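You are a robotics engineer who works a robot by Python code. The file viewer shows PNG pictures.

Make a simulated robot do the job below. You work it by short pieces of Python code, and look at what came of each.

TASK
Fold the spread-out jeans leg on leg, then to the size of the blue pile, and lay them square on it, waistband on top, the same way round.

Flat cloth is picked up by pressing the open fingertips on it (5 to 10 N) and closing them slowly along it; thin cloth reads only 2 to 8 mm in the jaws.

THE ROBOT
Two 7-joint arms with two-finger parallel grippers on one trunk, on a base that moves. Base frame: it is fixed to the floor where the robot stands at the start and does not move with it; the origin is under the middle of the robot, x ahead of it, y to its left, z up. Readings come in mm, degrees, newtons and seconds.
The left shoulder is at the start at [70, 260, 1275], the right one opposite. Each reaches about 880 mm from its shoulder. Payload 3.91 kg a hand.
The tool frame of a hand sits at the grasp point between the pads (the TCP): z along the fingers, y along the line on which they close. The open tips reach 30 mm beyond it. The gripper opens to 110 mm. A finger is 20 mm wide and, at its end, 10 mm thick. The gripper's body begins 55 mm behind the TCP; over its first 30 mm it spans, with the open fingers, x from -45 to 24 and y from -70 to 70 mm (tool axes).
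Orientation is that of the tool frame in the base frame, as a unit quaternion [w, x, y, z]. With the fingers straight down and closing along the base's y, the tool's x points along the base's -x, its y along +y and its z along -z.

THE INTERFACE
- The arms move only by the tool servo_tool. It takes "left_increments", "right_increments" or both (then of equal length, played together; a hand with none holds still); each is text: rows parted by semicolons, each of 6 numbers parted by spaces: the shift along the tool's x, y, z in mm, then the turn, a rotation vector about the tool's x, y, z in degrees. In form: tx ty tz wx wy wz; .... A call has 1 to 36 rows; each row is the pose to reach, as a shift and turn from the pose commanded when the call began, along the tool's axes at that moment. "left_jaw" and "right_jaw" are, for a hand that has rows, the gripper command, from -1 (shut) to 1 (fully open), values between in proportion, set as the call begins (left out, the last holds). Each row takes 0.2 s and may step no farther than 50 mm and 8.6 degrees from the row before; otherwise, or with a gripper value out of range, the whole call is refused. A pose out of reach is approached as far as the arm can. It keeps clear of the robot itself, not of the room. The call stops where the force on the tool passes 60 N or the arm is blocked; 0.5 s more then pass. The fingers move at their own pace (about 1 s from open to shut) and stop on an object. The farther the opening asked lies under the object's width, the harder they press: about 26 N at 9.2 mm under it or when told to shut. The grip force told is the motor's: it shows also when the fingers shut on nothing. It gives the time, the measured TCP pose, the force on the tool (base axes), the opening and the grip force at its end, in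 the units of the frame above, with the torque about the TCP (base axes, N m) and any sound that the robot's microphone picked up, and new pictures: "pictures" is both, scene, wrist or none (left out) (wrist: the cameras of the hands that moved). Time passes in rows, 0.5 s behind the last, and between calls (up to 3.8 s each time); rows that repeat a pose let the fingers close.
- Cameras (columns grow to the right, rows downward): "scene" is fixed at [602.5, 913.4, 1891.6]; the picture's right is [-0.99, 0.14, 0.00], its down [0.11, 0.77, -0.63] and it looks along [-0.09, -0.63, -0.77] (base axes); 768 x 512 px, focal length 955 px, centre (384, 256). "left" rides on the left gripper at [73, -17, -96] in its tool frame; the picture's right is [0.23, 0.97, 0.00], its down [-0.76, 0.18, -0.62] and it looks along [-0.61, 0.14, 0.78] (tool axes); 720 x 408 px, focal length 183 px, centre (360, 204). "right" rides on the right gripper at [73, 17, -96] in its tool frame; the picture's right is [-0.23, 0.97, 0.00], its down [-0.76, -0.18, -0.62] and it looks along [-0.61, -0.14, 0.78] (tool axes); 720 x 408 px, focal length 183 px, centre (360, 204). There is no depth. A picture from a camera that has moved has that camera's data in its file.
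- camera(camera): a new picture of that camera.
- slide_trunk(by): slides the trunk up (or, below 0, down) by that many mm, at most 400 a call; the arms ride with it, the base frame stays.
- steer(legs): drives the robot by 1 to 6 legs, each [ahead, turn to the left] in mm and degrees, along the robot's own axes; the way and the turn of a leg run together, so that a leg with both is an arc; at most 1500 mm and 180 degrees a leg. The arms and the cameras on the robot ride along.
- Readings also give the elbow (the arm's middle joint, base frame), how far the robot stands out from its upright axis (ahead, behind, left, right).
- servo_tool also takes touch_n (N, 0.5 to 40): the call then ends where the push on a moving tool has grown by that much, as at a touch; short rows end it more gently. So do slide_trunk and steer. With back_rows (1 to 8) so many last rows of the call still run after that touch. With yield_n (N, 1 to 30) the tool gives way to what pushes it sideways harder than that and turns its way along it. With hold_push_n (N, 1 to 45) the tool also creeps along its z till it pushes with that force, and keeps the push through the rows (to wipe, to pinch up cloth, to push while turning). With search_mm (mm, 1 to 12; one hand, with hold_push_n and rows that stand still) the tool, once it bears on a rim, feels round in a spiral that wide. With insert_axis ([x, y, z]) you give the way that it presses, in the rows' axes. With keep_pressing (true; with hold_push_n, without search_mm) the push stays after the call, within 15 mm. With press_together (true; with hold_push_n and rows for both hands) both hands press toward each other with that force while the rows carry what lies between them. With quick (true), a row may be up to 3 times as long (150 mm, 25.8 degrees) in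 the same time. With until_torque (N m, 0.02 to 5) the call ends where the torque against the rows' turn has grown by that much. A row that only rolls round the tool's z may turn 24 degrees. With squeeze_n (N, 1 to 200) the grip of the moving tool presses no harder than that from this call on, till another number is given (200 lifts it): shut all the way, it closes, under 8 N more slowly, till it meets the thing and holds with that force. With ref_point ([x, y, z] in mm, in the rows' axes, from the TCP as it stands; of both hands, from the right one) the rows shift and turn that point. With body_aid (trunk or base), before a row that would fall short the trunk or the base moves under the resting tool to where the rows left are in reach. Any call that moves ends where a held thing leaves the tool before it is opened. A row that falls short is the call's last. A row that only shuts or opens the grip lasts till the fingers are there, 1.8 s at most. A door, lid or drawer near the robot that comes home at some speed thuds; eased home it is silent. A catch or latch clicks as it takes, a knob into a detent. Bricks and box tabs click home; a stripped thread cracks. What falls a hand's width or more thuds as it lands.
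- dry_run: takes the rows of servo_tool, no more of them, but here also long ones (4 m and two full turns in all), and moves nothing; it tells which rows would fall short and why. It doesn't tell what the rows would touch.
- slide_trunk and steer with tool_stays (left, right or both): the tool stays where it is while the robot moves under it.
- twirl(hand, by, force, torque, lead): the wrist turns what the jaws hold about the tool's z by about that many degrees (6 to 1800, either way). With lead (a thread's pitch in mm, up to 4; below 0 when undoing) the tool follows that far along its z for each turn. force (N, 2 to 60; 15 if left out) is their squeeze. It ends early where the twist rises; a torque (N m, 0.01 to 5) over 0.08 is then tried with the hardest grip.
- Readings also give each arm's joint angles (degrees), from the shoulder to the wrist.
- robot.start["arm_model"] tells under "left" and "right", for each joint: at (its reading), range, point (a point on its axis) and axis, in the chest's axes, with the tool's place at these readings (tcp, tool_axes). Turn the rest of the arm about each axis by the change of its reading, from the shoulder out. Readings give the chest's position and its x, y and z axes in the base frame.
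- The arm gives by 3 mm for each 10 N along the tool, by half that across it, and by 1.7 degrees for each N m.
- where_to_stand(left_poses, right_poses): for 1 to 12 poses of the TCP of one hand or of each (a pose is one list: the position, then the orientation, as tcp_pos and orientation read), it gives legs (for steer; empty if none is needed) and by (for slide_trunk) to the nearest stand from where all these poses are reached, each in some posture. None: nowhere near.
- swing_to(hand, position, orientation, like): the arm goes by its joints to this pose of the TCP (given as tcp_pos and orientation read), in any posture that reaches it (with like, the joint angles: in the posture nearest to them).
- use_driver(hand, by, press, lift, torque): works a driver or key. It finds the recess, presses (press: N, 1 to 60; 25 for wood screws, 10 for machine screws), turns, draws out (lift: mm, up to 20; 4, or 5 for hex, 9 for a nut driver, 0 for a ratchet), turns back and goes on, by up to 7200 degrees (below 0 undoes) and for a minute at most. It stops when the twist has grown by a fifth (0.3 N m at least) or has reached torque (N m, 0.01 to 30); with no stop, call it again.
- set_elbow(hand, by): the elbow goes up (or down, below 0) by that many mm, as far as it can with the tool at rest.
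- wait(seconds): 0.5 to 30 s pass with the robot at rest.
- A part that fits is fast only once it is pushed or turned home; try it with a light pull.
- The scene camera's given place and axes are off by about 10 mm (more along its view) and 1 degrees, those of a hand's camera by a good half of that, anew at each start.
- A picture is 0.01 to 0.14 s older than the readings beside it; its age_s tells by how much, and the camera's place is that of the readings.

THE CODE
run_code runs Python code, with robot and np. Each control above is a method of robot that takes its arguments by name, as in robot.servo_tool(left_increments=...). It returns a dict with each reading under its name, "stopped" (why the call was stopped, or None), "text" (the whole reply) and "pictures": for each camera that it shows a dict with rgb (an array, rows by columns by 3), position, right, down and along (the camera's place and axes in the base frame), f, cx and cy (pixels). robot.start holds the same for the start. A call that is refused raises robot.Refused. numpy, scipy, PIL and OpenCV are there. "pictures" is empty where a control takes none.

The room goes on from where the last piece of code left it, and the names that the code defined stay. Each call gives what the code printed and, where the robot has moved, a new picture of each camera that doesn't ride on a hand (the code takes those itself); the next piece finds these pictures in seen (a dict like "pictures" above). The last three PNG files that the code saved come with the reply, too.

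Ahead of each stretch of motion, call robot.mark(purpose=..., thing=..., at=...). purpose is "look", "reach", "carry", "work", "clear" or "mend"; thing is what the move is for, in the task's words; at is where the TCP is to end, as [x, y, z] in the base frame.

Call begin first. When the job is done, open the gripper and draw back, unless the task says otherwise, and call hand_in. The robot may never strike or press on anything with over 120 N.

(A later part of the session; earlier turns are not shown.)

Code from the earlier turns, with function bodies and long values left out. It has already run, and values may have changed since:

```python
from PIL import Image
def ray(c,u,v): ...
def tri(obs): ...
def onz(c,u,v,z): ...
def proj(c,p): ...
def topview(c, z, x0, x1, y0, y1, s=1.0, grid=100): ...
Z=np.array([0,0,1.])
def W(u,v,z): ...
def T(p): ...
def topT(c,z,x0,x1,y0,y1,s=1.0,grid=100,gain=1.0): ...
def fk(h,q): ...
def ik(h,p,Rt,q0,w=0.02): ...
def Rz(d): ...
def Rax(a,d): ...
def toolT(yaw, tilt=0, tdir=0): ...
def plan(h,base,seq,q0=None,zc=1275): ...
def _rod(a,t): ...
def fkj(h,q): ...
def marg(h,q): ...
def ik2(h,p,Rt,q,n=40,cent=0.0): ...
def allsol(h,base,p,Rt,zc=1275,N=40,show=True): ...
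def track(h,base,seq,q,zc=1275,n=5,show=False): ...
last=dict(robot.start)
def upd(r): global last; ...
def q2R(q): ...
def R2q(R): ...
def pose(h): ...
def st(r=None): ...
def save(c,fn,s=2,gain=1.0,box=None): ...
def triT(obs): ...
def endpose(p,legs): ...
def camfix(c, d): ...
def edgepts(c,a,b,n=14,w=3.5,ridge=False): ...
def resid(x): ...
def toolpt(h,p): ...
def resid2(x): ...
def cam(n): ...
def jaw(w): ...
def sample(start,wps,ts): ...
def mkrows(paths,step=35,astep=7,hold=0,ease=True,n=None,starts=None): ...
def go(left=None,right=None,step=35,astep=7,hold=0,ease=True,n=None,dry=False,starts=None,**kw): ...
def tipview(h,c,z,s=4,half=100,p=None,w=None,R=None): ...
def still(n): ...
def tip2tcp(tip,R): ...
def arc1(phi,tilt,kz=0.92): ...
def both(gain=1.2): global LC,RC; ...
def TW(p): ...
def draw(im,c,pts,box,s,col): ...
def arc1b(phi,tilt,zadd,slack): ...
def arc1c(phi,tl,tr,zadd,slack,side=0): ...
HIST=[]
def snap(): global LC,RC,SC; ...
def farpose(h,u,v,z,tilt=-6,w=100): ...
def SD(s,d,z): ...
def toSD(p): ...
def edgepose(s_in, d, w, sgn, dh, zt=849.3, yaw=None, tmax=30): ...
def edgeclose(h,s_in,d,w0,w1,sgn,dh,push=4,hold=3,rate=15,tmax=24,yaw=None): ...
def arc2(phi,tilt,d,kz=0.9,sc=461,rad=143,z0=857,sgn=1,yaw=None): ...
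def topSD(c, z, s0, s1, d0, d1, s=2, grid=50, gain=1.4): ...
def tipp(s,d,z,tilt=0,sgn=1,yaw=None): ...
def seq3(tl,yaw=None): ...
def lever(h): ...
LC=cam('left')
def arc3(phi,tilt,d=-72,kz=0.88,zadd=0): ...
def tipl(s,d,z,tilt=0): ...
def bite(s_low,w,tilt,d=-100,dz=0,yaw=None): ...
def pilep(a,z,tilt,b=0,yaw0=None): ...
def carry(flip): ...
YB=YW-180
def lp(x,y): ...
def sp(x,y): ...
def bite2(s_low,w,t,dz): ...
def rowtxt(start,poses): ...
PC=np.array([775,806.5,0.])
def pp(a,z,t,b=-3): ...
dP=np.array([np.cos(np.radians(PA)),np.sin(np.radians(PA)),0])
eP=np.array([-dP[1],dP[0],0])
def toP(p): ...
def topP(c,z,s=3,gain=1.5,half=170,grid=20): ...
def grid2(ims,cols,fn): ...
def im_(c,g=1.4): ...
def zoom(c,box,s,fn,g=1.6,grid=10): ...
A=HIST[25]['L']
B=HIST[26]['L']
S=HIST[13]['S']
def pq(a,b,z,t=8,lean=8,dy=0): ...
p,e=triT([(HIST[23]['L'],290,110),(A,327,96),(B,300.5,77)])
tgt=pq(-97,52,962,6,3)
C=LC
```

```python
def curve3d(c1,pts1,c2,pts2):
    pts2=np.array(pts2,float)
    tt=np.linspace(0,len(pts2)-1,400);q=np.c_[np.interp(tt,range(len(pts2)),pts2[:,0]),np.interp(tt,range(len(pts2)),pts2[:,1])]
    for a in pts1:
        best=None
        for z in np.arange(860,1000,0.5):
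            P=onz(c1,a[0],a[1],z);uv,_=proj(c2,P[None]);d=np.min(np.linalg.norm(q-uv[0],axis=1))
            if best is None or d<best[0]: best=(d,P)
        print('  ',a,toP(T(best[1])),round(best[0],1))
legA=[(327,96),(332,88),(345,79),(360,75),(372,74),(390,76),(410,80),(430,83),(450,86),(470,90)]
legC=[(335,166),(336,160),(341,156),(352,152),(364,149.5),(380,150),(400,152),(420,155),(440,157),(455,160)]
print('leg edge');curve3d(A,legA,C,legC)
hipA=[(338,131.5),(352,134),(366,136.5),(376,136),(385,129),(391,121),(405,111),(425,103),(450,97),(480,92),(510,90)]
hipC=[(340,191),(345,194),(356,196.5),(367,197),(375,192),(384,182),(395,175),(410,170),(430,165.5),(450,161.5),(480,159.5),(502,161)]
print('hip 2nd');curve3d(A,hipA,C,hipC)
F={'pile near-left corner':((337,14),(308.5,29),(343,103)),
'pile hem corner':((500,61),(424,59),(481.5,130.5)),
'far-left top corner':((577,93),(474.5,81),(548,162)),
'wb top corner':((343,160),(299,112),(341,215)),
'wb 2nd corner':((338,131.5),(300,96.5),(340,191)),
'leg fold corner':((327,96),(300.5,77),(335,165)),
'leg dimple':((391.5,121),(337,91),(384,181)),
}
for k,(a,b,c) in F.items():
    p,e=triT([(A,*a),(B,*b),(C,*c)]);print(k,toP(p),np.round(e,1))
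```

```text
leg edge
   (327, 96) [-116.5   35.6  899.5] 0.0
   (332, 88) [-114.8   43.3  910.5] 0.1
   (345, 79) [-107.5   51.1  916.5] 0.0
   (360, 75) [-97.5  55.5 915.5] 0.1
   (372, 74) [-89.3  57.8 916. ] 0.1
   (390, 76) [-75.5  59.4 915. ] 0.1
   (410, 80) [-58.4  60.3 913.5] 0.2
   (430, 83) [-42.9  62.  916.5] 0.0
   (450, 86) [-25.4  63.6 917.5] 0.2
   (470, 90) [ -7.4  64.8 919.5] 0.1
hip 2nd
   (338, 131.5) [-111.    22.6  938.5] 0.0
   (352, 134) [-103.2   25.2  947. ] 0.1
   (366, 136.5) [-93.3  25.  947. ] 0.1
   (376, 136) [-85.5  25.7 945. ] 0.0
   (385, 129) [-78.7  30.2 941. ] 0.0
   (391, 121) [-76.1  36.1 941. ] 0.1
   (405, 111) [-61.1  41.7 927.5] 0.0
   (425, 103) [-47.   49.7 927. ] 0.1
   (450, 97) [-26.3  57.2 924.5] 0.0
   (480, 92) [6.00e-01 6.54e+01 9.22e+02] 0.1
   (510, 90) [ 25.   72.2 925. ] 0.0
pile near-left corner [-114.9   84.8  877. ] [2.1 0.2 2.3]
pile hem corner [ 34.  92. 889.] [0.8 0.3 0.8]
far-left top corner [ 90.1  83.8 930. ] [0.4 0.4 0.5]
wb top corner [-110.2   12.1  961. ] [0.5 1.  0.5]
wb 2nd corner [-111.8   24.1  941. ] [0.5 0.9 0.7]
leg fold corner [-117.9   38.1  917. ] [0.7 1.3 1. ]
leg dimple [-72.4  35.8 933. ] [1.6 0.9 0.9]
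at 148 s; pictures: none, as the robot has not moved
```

```python
w1=pq(-107,46,940,4,2); w2=pq(-107,46,899,4,2)
for p,R in (w1,w2): print('box',np.round(p+R@np.array([110,-17,-115])),'wrist',np.round(p+R@np.array([0,0,-270])))
robot.mark(purpose='mend',thing='arched corner of the folded jeans',at=[float(x) for x in TW(w2[0])])
r=go(left=[w1,w2],step=8,left_jaw=jaw(44),touch_n=4)
i=snap()
p,R=pose('left');print(toP(p+R[:,2]*30))
save(LC,'l0.png',2,1.6)
```

```text
box [ 676.  983. 1087.] wrist [ 658.  869. 1239.]
box [ 676.  983. 1046.] wrist [ 658.  869. 1198.]
stopped: stopped in row 12 (left hand): the force on the tool changed by as much as was asked; the commanded pose now lies on the row's line, as far along as the tool got t 151.0
left T [678.5 874.5 938.2] z [ 0.08  0.02 -1.  ] y [ 0.97 -0.22  0.07] F [-0.3 -0.1  2.8] w 44.0 gf 0.0 q [  71.   62. -114.   46.  -48.   20.  -23.]
right T [ 640.8 -192.  1079.7] z [ 0.  0. -1.] y [ 0.2  -0.98 -0.  ] F [-0.  -0.1 -0.1] w 64.0 gf 0.1 q [ 101.   58. -122.  141.  -70.  -14.  -18.]
base [239.1, 207.8, 20.6] chest [237.1, 207.0, 1400.6]
[-106.6   46.8  908.3]
at 151 s; pictures: scene, l0.png
```

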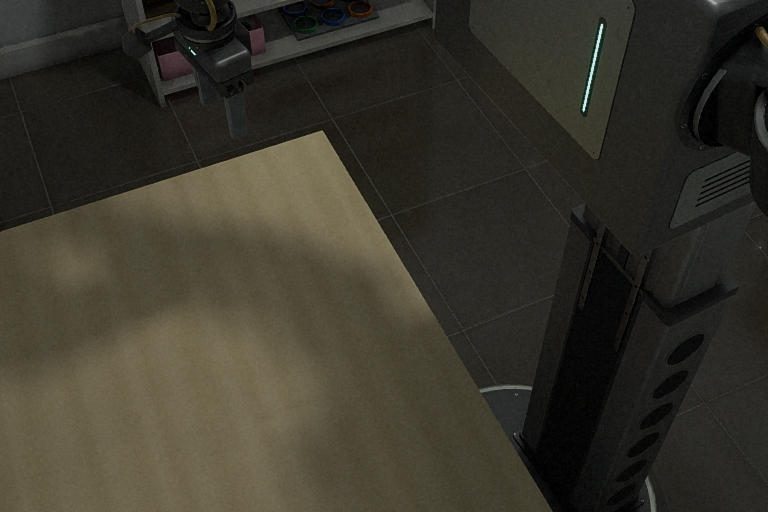

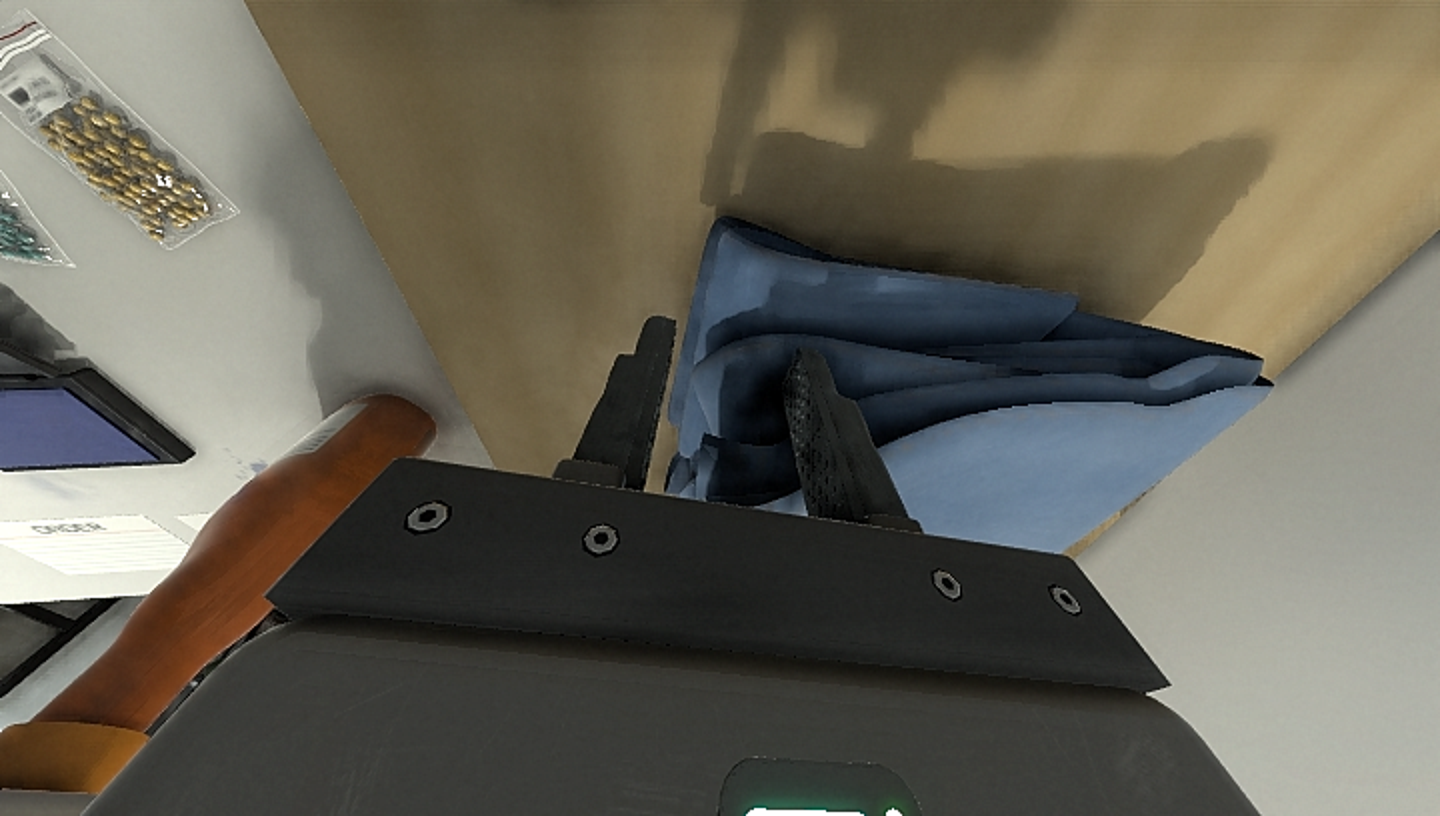

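```python
zoom(LC,(300,90,500,260),7,'a.png',g=2.4)
```

```text
at 151 s; pictures: a.png
```

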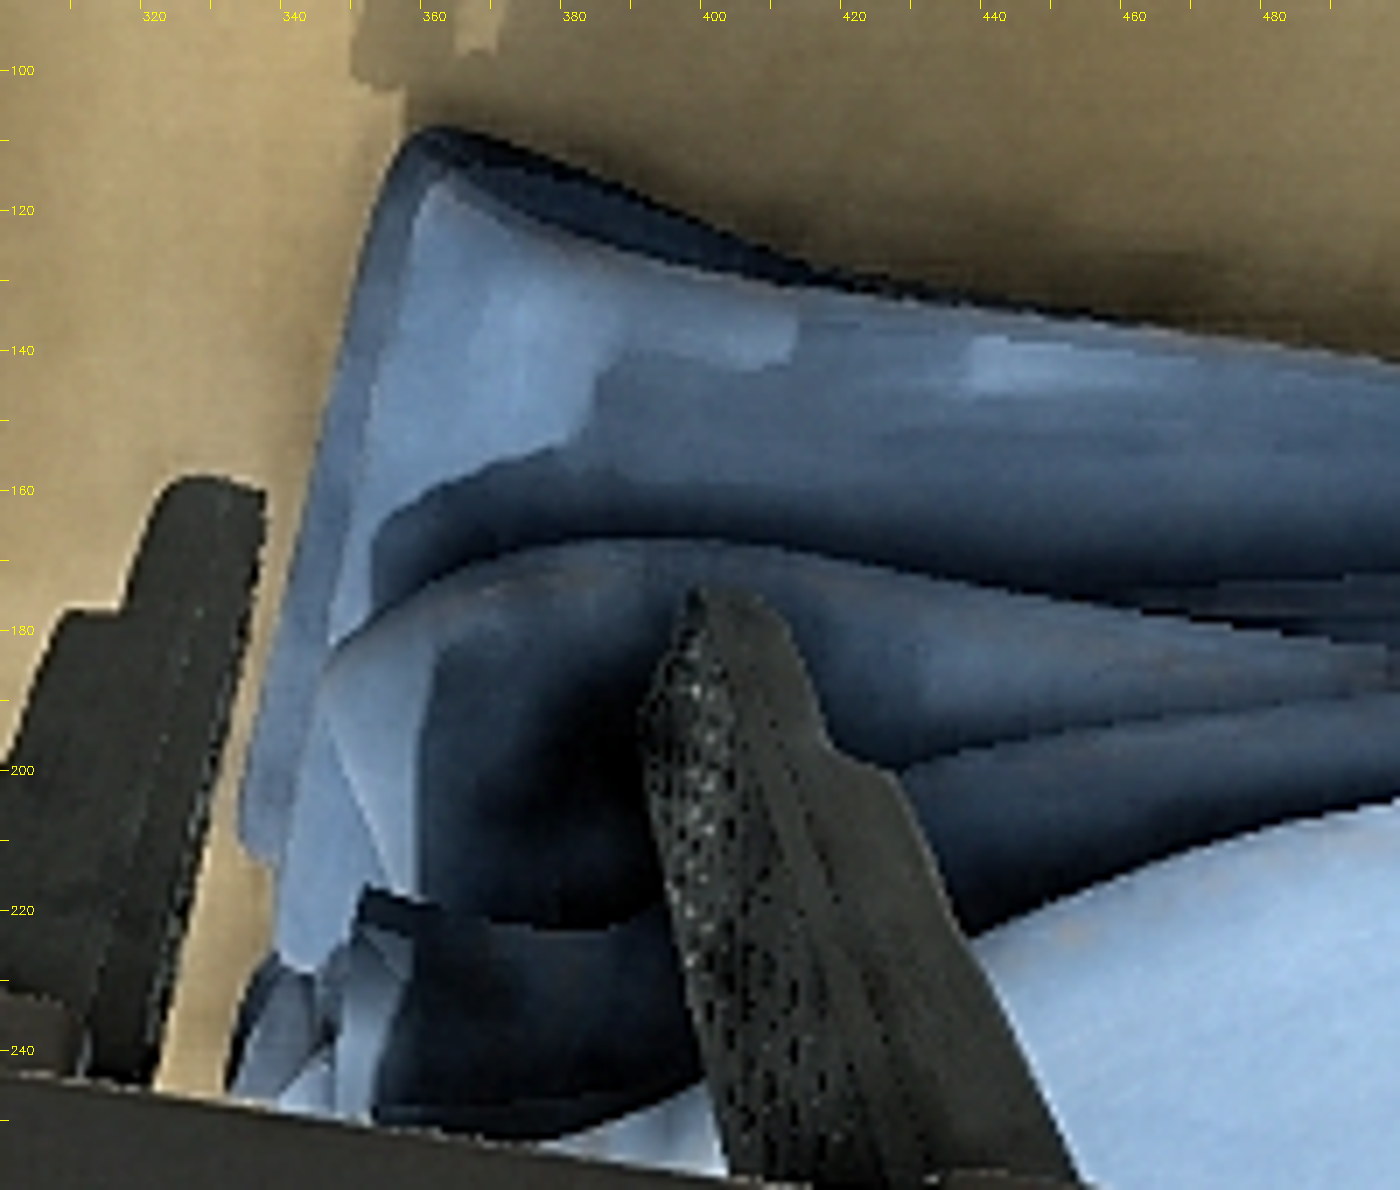

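```python
w=pq(-93,47,905.5,4,2)
robot.mark(purpose='mend',thing='arched corner of the folded jeans',at=[float(x) for x in TW(w[0])])
r=go(left=[w],n=4,ease=False,hold=1,left_jaw=-1,squeeze_n=14)
i=snap()
p,R=pose('left');print(toP(p+R[:,2]*30))
zoom(LC,(280,80,520,260),6,'a.png',g=2.4)
```

```text
stopped: None t 152.5
left T [690.2 871.2 938.3] z [ 0.07  0.02 -1.  ] y [ 0.97 -0.21  0.07] F [0.  0.5 6.8] w 16.1 gf 4.1 q [  71.   60. -114.   42.  -48.   21.  -22.]
right T [ 639.8 -193.1 1079.5] z [ 0.  0. -1.] y [ 0.2  -0.98 -0.  ] F [-0.1  0.1  0. ] w 64.0 gf 0.1 q [ 101.   58. -122.  141.  -70.  -14.  -18.]
base [239.1, 207.9, 20.6] chest [236.5, 205.4, 1400.6]
[-94.6  46.1 908.4]
at 153 s; pictures: scene, a.png
```

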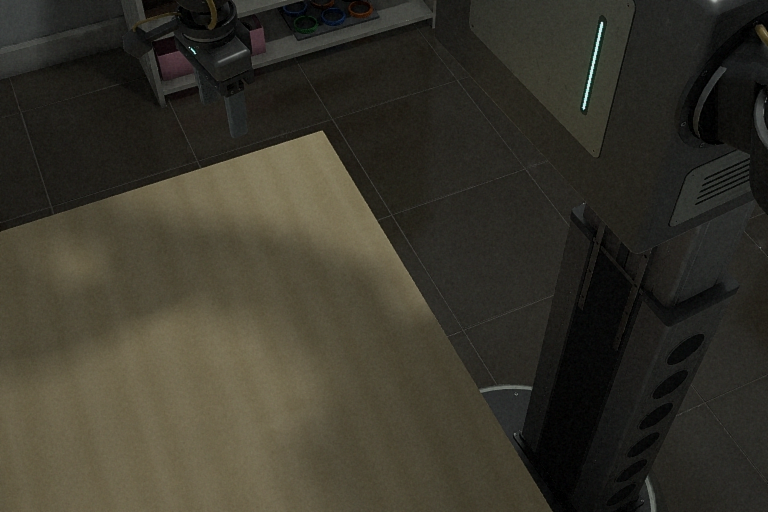

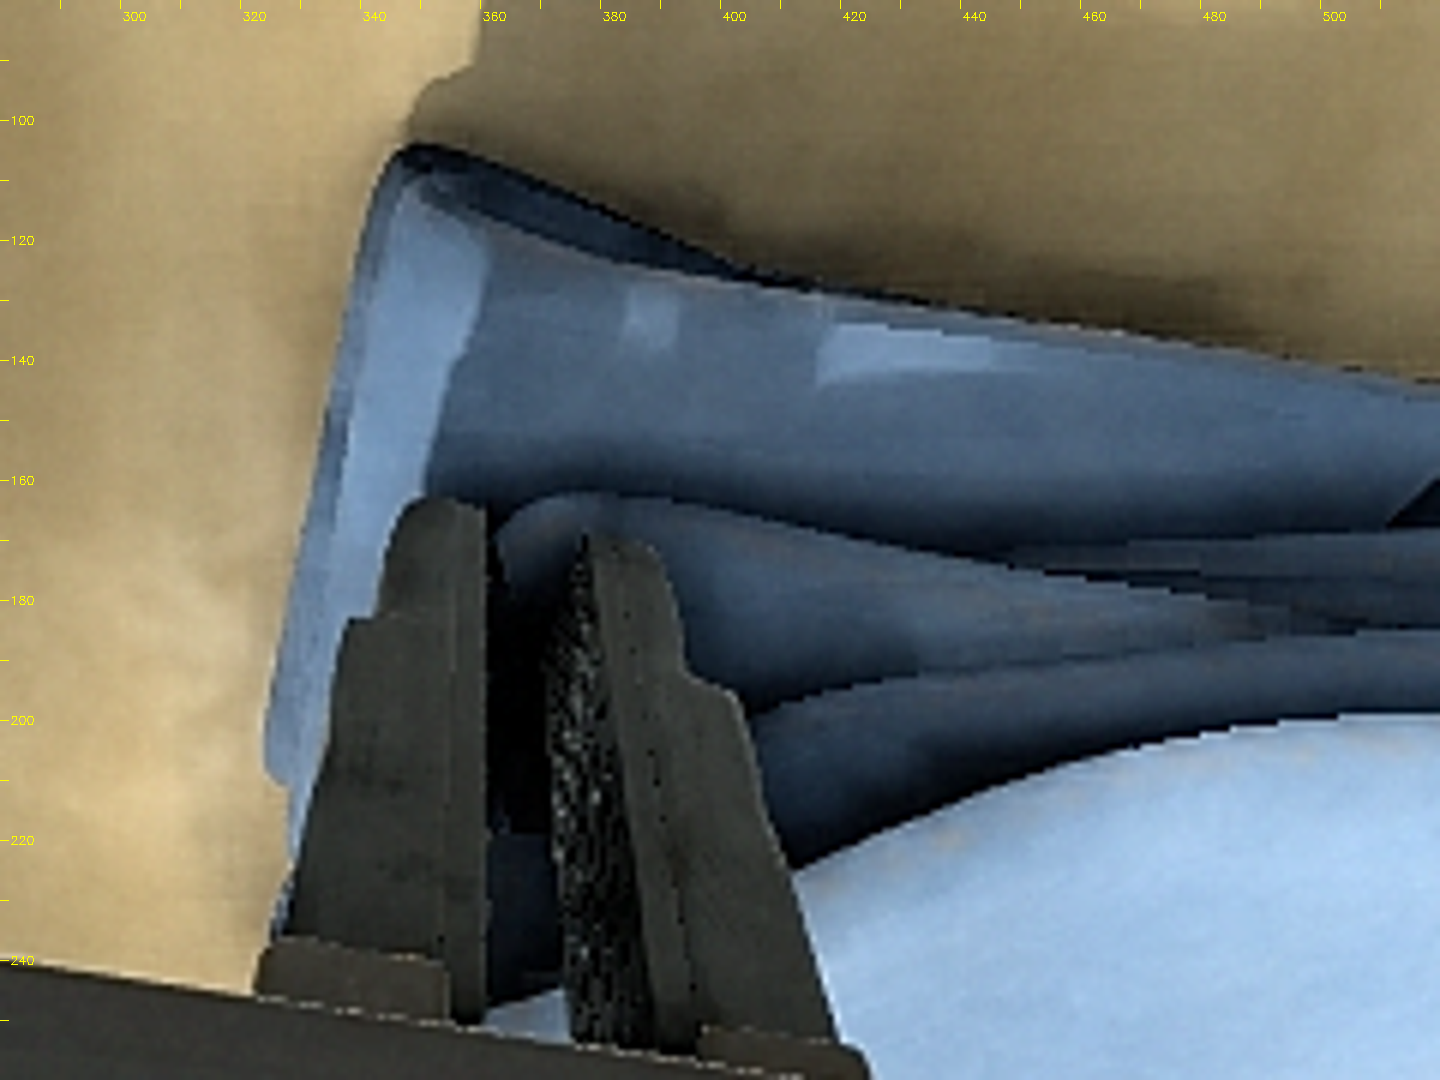

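```python
r=upd(robot.wait(seconds=0.5));st(r)
i=snap()
zoom(LC,(280,80,520,260),6,'a.png',g=2.8)
```

```text
stopped: None t 153.4
left T [689.5 871.6 938.5] z [ 0.07  0.02 -1.  ] y [ 0.98 -0.21  0.07] F [-1.8 -1.   9.5] w 8.2 gf 12.8 q [  71.   60. -114.   42.  -48.   21.  -22.]
right T [ 639.8 -193.5 1079.5] z [ 0.  0. -1.] y [ 0.2  -0.98 -0.  ] F [ 0.1 -0.  -0.1] w 64.0 gf 0.0 q [ 101.   58. -122.  141.  -70.  -14.  -18.]
base [239.1, 207.8, 20.6] chest [236.5, 204.7, 1400.6]
at 154 s; pictures: scene, a.png
```

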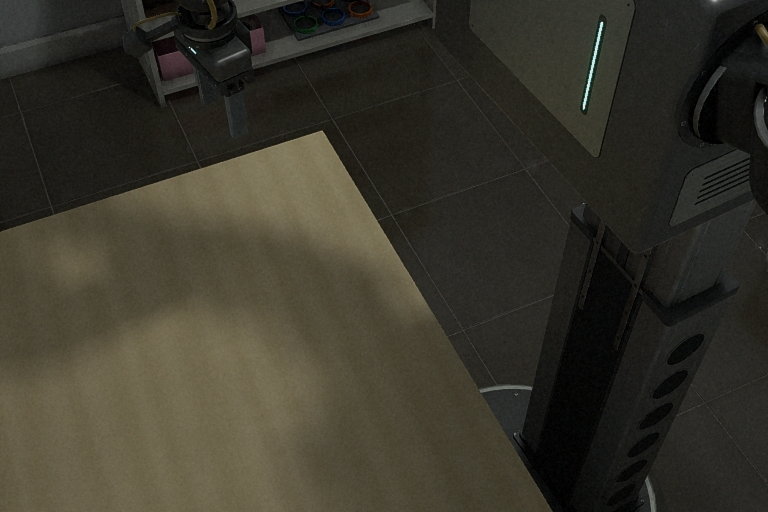

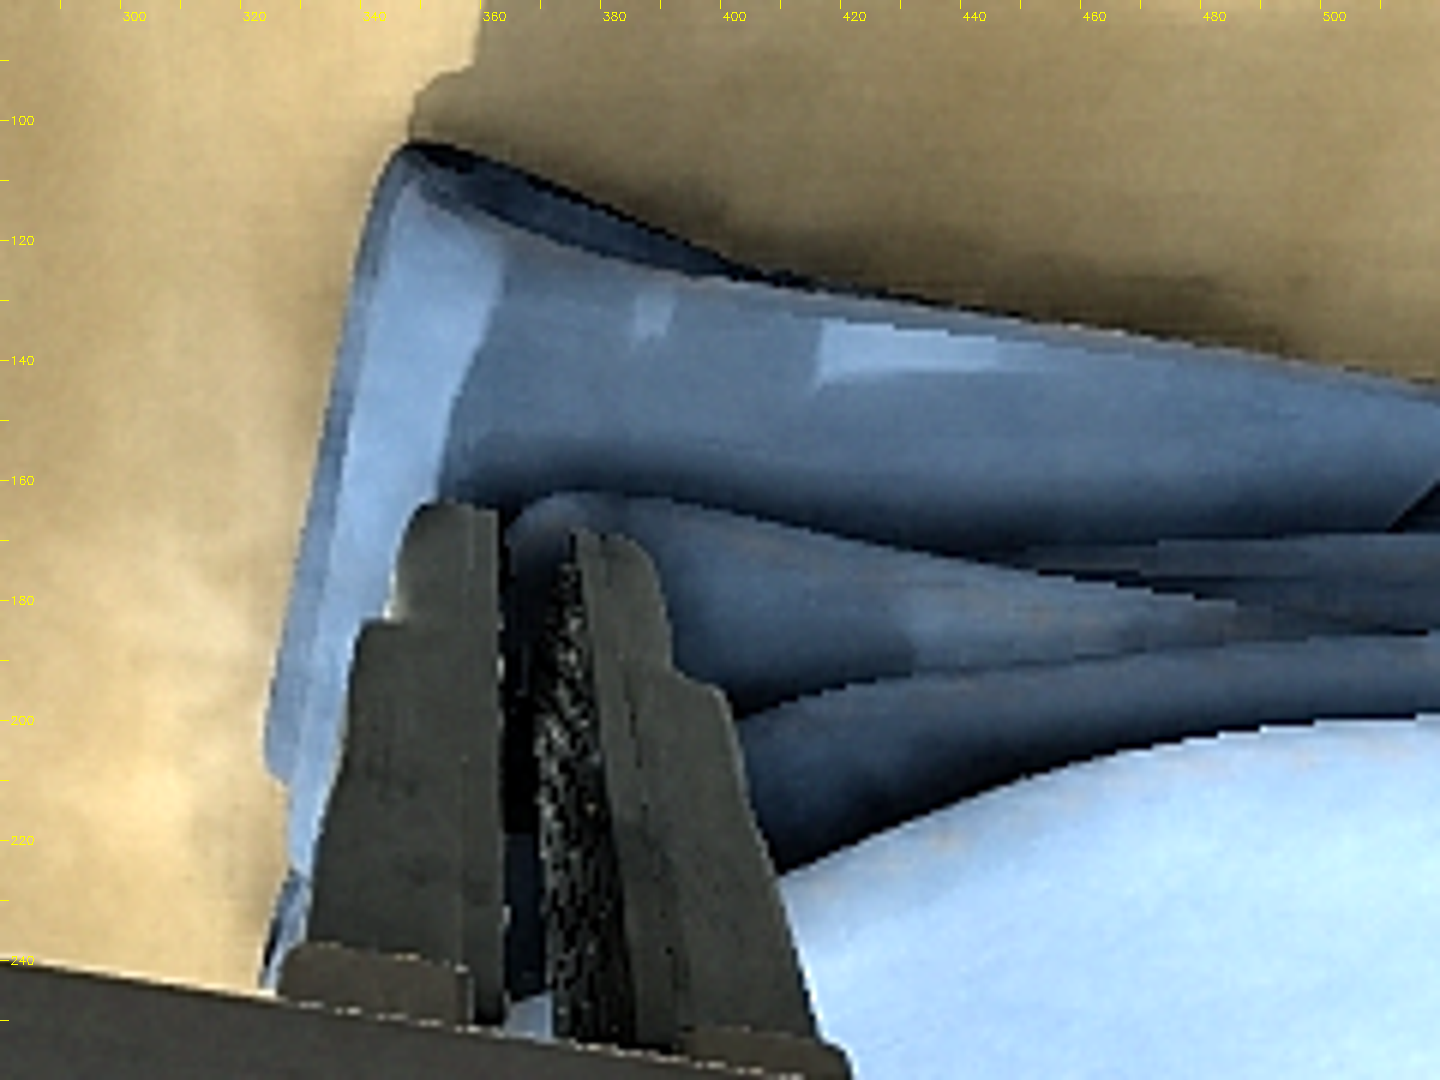

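```python
w1=pq(-93,52,922,4,4); w2=pq(-91,71,922,4,9)
for p,R in (w1,w2): print('box',np.round(p+R@np.array([110,-17,-115])),'wrist',np.round(p+R@np.array([0,0,-270])))
robot.mark(purpose='mend',thing='arched corner of the folded jeans',at=[float(x) for x in TW(w2[0])])
r=go(left=[w1,w2],step=8)
i=snap()
p,R=pose('left');print(toP(p+R[:,2]*30))
save(LC,'l0.png',2,1.6)
zoom(LC,(260,100,560,270),5,'a.png',g=2.4)
```

```text
box [ 690.  980. 1073.] wrist [ 670.  861. 1221.]
box [ 693.  985. 1081.] wrist [ 671.  854. 1218.]
stopped: None t 155.3
left T [700.1 890.6 948.3] z [ 0.1   0.13 -0.99] y [ 0.97 -0.23  0.07] F [ 0.7 -1.5 -0.5] w 7.3 gf 12.9 q [  72.   61. -114.   45.  -47.   13.  -23.]
right T [ 640.6 -192.6 1079.7] z [ 0.  0. -1.] y [ 0.2  -0.98 -0.  ] F [-0.2 -0.2 -0.1] w 64.0 gf 0.1 q [ 101.   58. -122.  141.  -70.  -14.  -18.]
base [239.1, 207.9, 20.6] chest [237.3, 206.4, 1400.6]
[-89.1  70.6 918.7]
at 155 s; pictures: scene, l0.png, a.png
```

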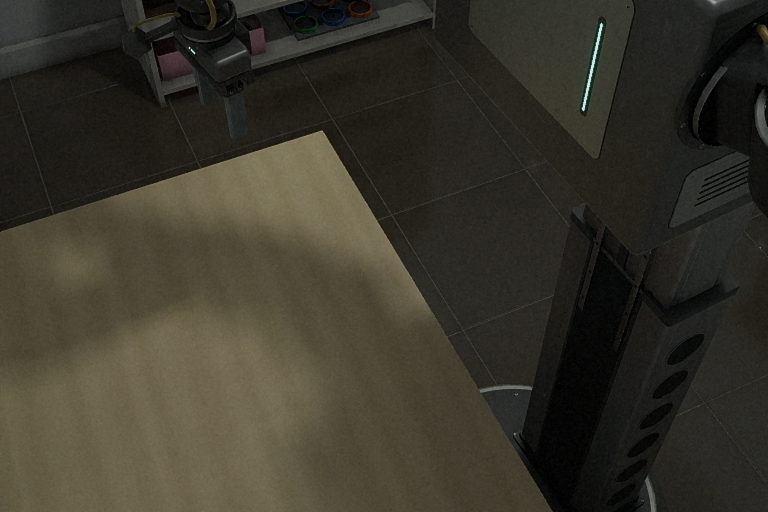

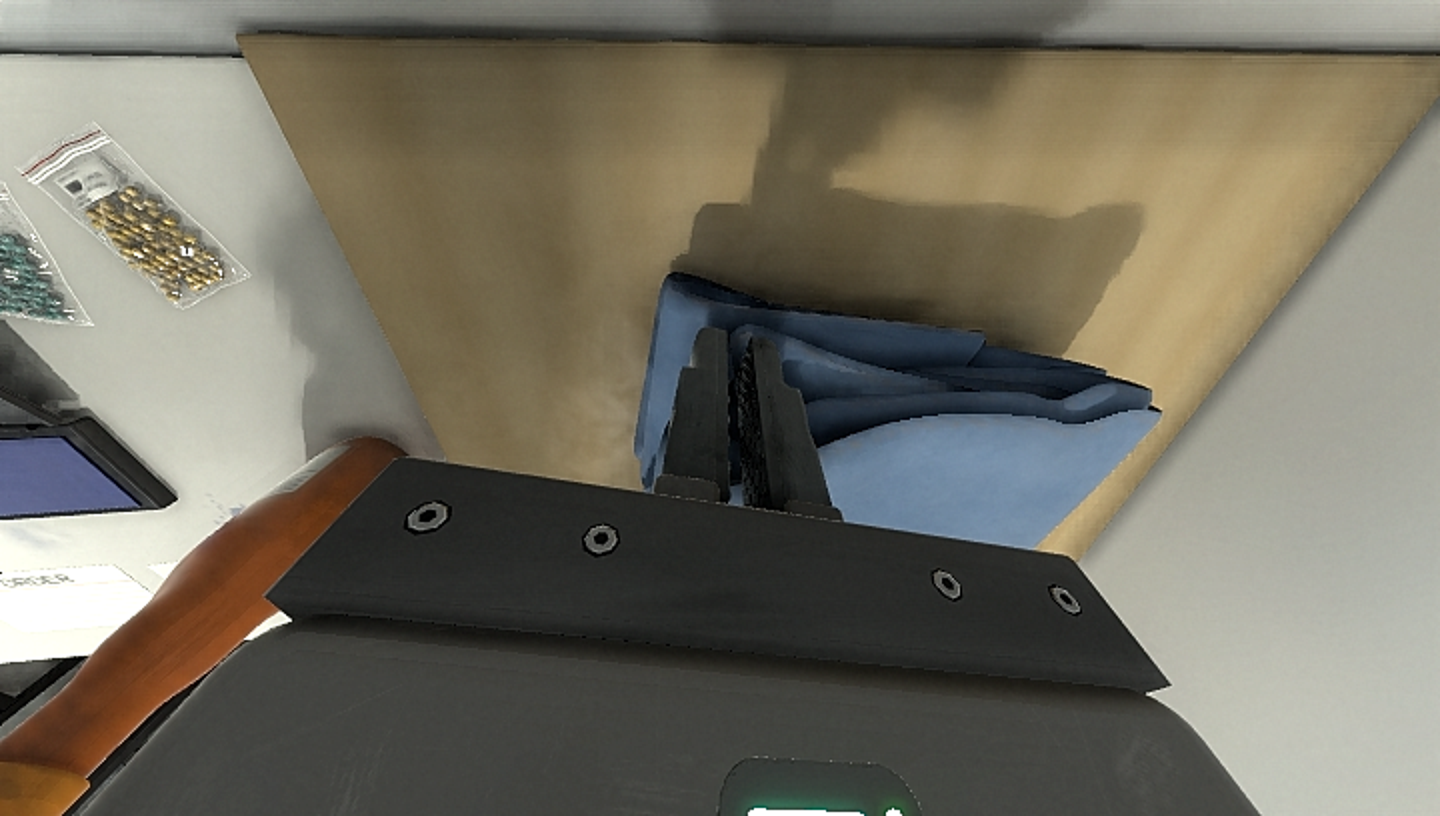

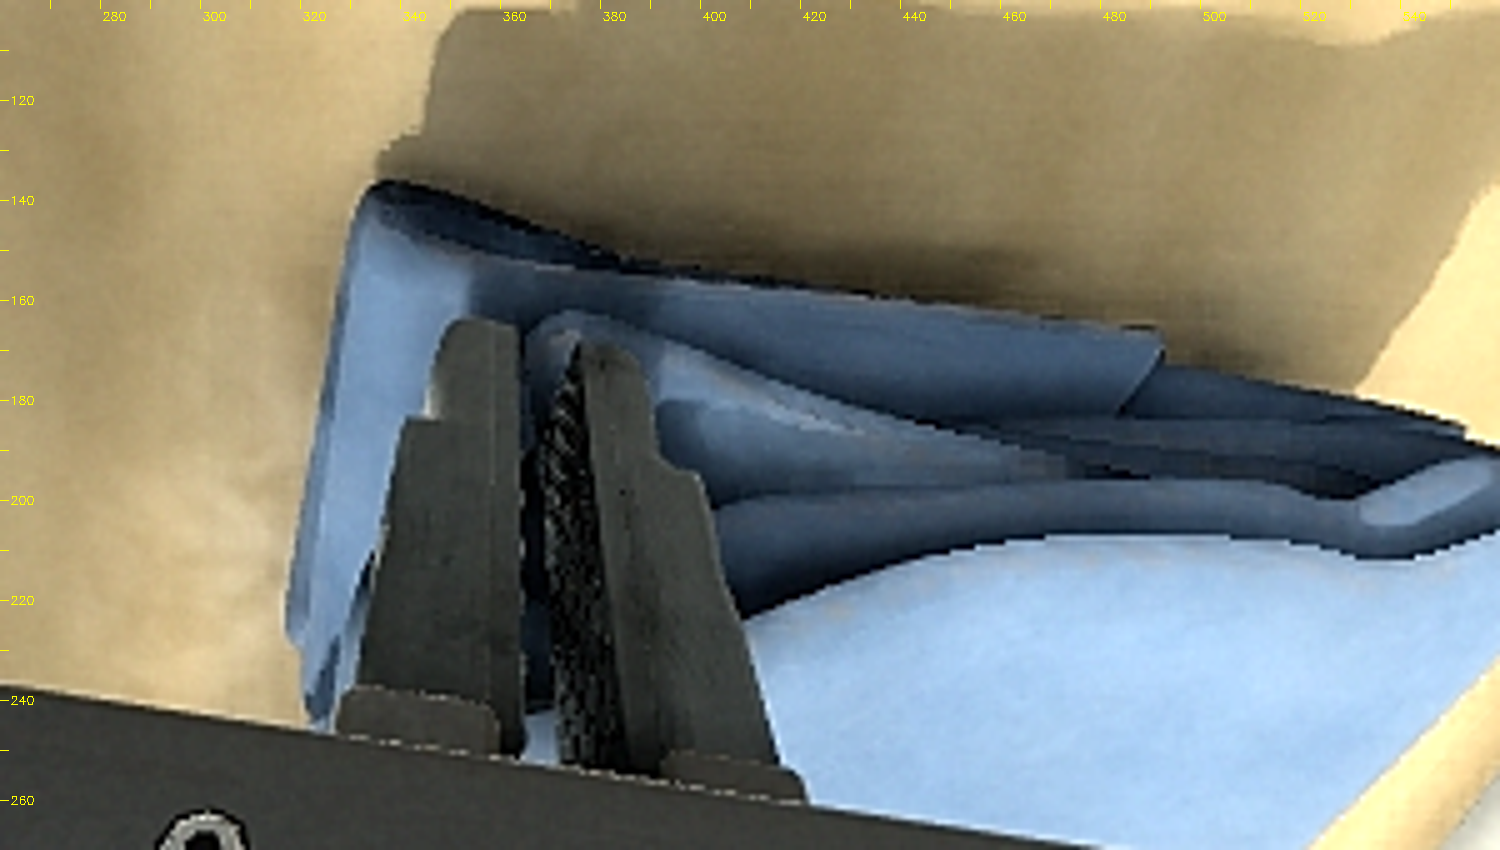

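```python
D=LC
for nm,pts,z in [('hip2',[(405,201),(420,199),(440,198),(470,196),(500,196),(532,201)],925),('hip top',[(410,223),(430,215),(450,210),(480,207),(520,209),(538,211)],937),('leg',[(375,162),(400,170),(430,181),(460,188)],912)]:
    print(nm,[toP(T(onz(D,u,v,z)))[:2].tolist() for u,v in pts])
print('before top',[toP(T(onz(C,u,v,937)))[:2].tolist() for u,v in [(400,194),(425,182),(450,174.5),(480,170.5),(510,170.5)]])
print('far-left',toP(T(onz(D,581,205,930))))
Image.fromarray(topP(D,925,gain=2.0)).save('a.png')
Image.fromarray(topP(C,925,gain=2.0)).save('b.png')
```

```text
hip2 [[-55.9, 59.6], [-44.5, 63.3], [-28.7, 66.8], [-4.6, 72.5], [21.2, 76.8], [53.4, 77.2]]
hip top [[-51.5, 47.8], [-38.8, 57.2], [-25.2, 63.7], [-2.8, 69.9], [31.4, 73.4], [48.4, 74.1]]
leg [[-83.8, 81.8], [-62.8, 79.2], [-34.8, 74.7], [-5.7, 73.1]]
before top [[-52.8, 27.3], [-33.3, 44.3], [-12.5, 55.9], [15.2, 64.9], [46.5, 70.3]]
far-left [ 95.2  82.8 930. ]
at 155 s; pictures: a.png, b.png
```

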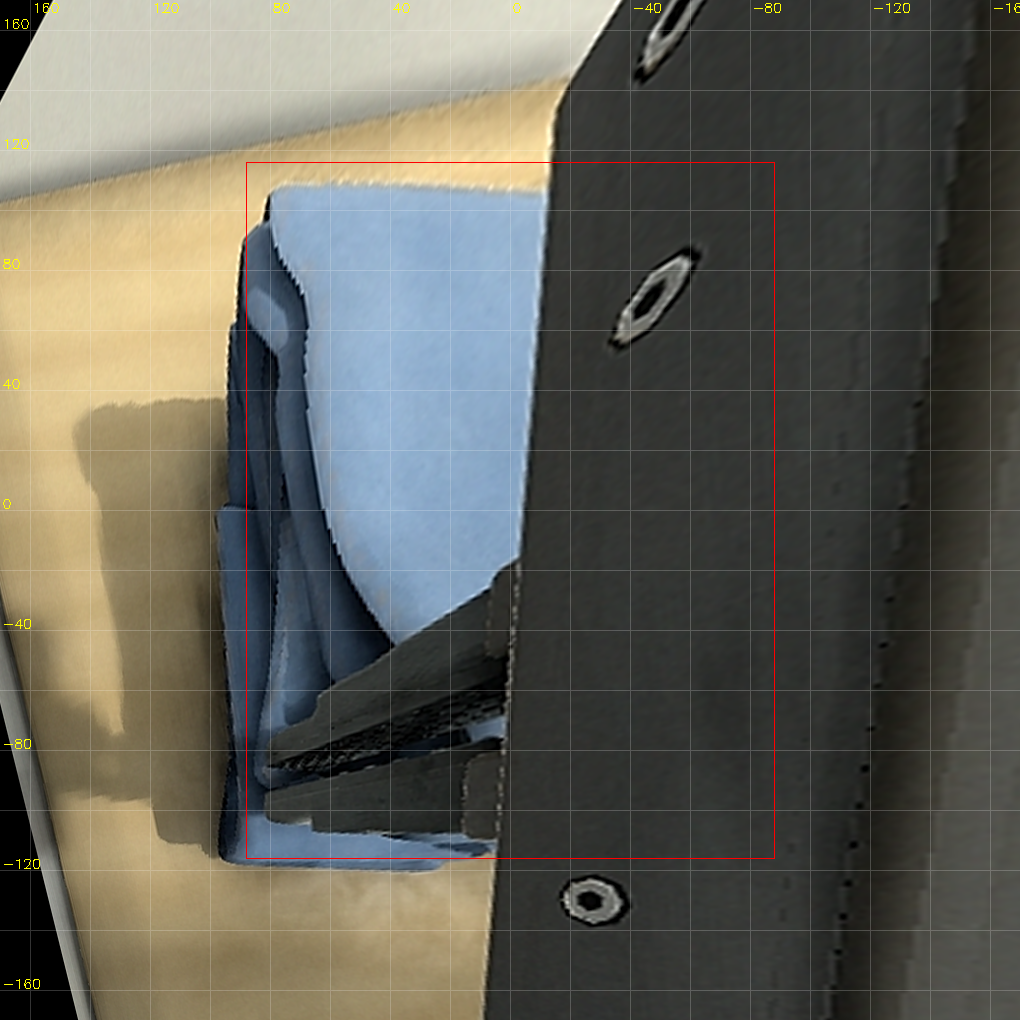

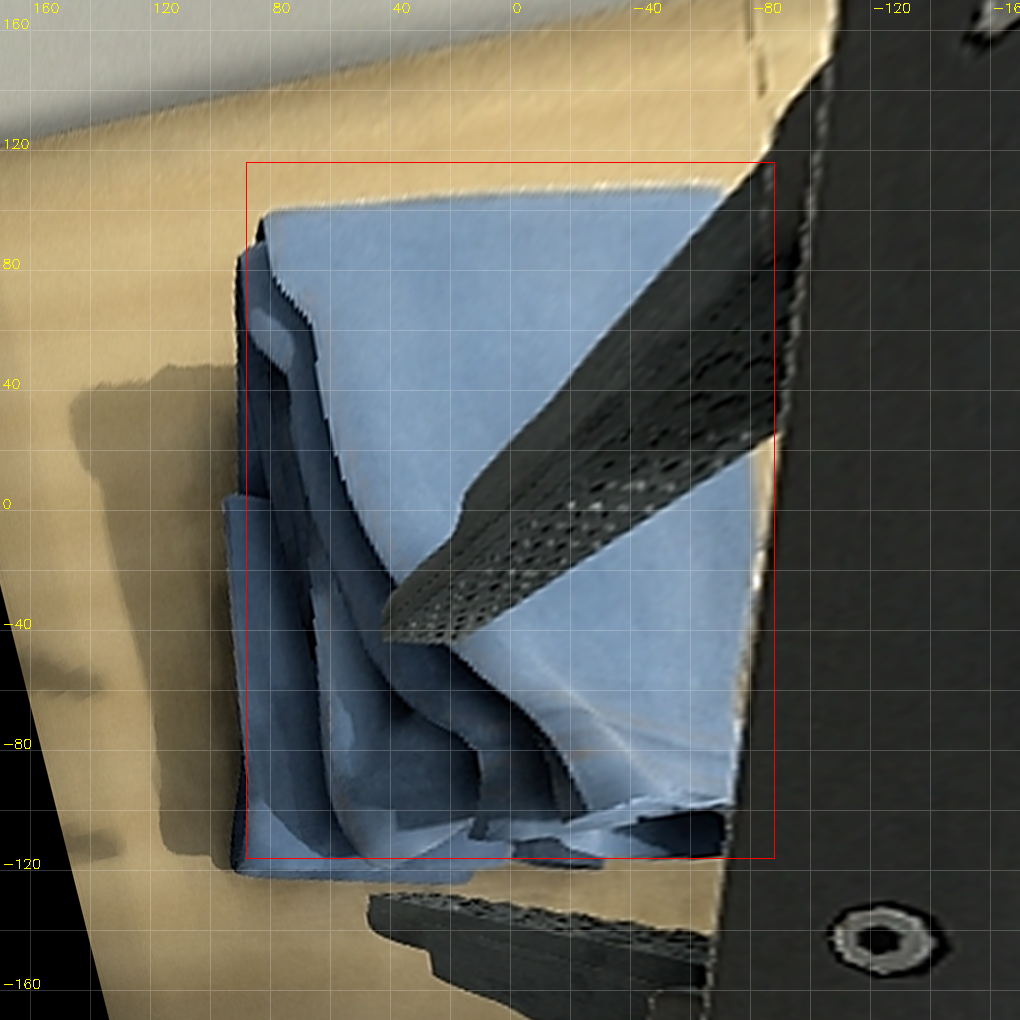

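```python
Image.fromarray(topP(D,850.3,gain=1.8,half=200,s=2.5)).save('a.png')
Image.fromarray(topP(C,850.3,gain=1.8,half=200,s=2.5)).save('b.png')
zoom(D,(440,160,620,290),7,'c.png',g=2.0)
for nm,c in (('A',A),('B',B),('C',C),('D',D)): print(nm,toP(T(c['position'])))
```

```text
A [-135.2   65.2 1065.8]
B [ -76.9   72.9 1186. ]
C [-128.9  113.6 1080.5]
D [-116.1  119.3 1044.5]
at 155 s; pictures: a.png, b.png, c.png
```

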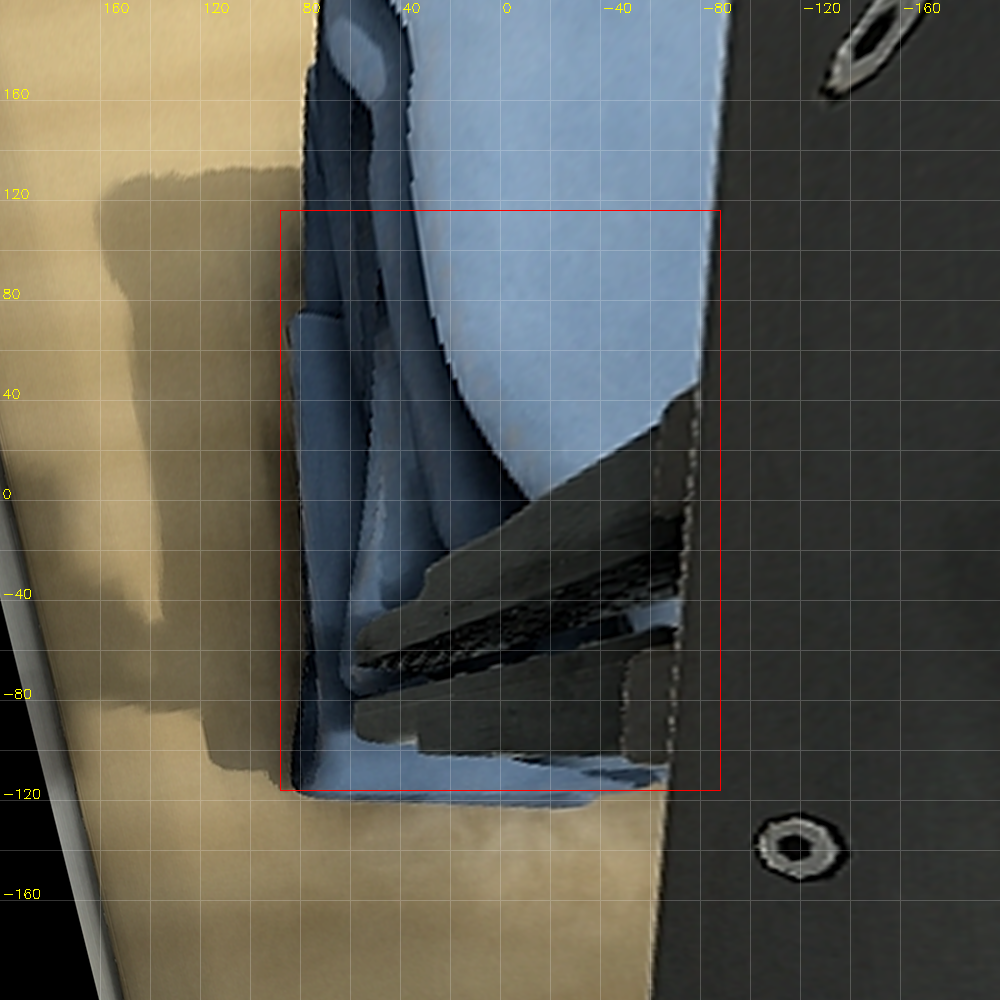

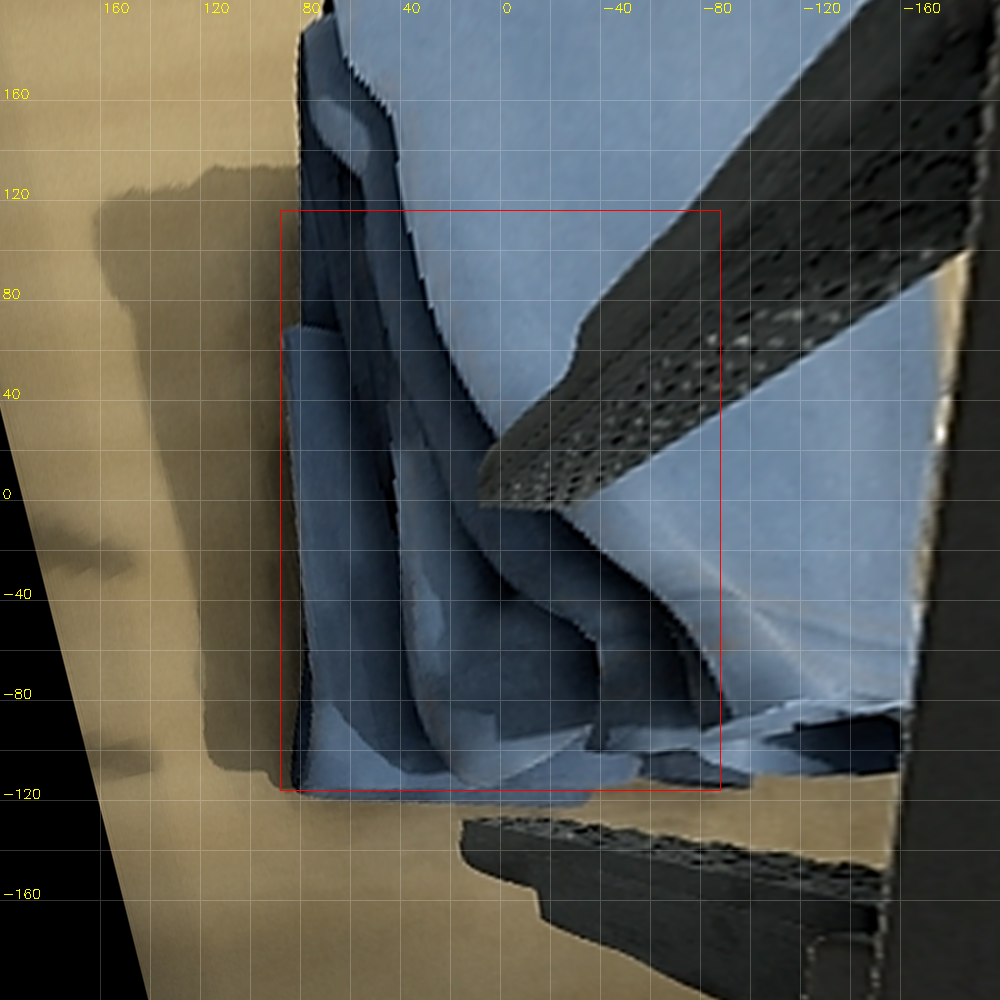

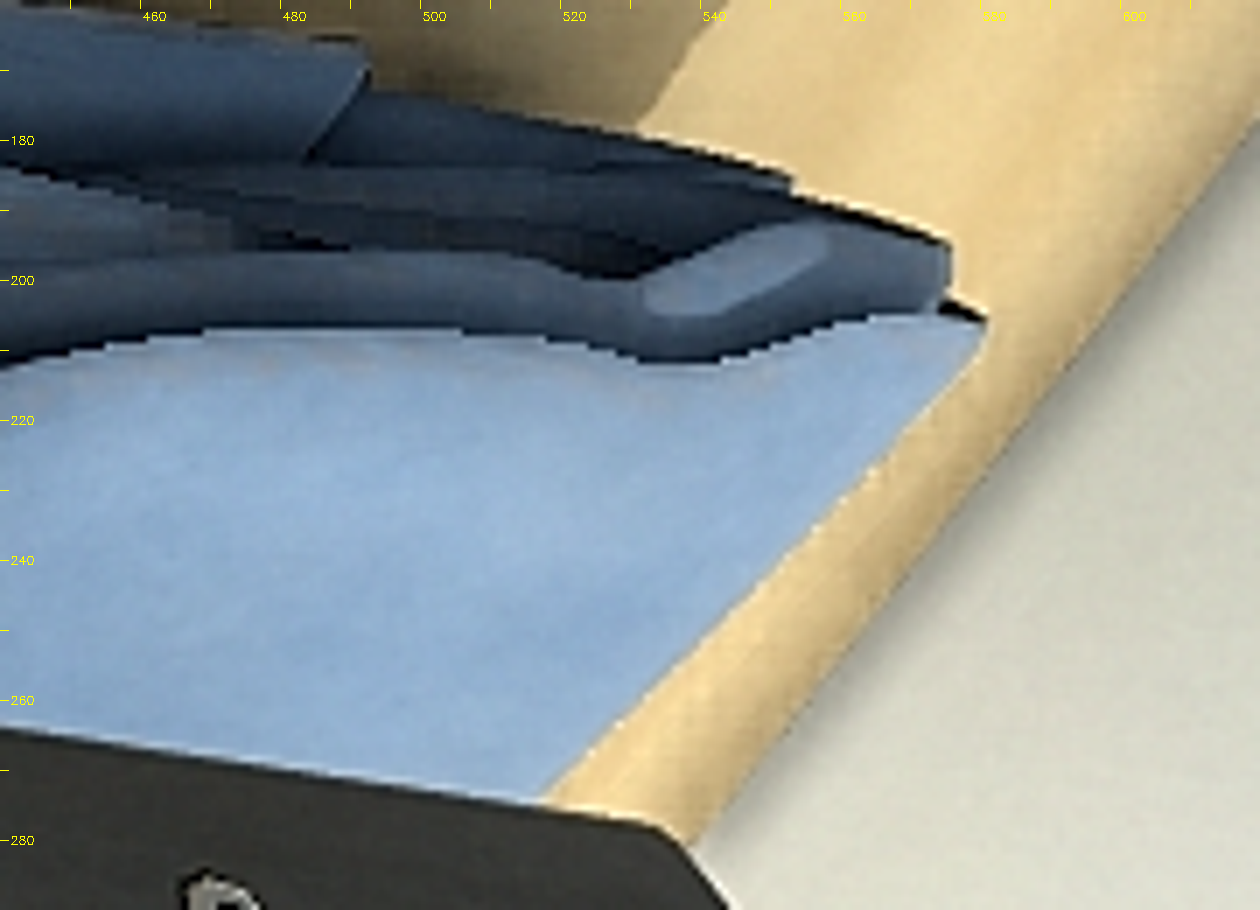

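```python
w1=pq(-94,71,915,4,9)
robot.mark(purpose='clear',thing='folded jeans',at=[float(x) for x in TW(pq(-70,35,1040,5,2)[0])])
r=go(left=[w1],n=2,ease=False,hold=1,left_jaw=jaw(30),squeeze_n=200)
i=snap();E=LC
r=go(left=[pq(-94,70,960,4,7),pq(-70,35,1040,5,2)],step=28,left_jaw=jaw(100))
i=snap();G=LC
save(LC,'l0.png',2,1.4)
Image.fromarray(topP(G,925,gain=1.7)).save('a.png')
zoom(E,(260,100,560,270),5,'b.png',g=2.4)
print(toP(T(G['position'])))
```

```text
stopped: None t 156.4
left T [695.1 892.3 944.1] z [ 0.1   0.14 -0.98] y [ 0.97 -0.22  0.07] F [ 0.6  0.1 -0.5] w 30.4 gf 0.1 q [  72.   61. -114.   46.  -46.   13.  -22.]
right T [ 640.6 -192.4 1079.7] z [ 0.  0. -1.] y [ 0.2  -0.98 -0.  ] F [-0.1  0.  -0.1] w 64.0 gf 0.0 q [ 101.   58. -122.  141.  -70.  -14.  -18.]
base [239.1, 207.8, 20.6] chest [237.2, 206.5, 1400.6]
stopped: None t 159.1
left T [ 710.9  855.6 1069.9] z [ 0.09  0.02 -1.  ] y [ 0.97 -0.22  0.09] F [ 0.   0.1 -0.7] w 99.8 gf 0.0 q [  91.   68. -110.   58.  -68.   11.  -24.]
right T [ 640.6 -192.3 1079.7] z [ 0.  0. -1.] y [ 0.2  -0.98 -0.  ] F [ 0.   0.1 -0.1] w 64.0 gf 0.1 q [ 101.   58. -122.  141.  -70.  -14.  -18.]
base [239.1, 207.8, 20.6] chest [237.1, 206.8, 1400.6]
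[-100.3   98.6 1158.7]
at 159 s; pictures: scene, l0.png, a.png, b.png
```

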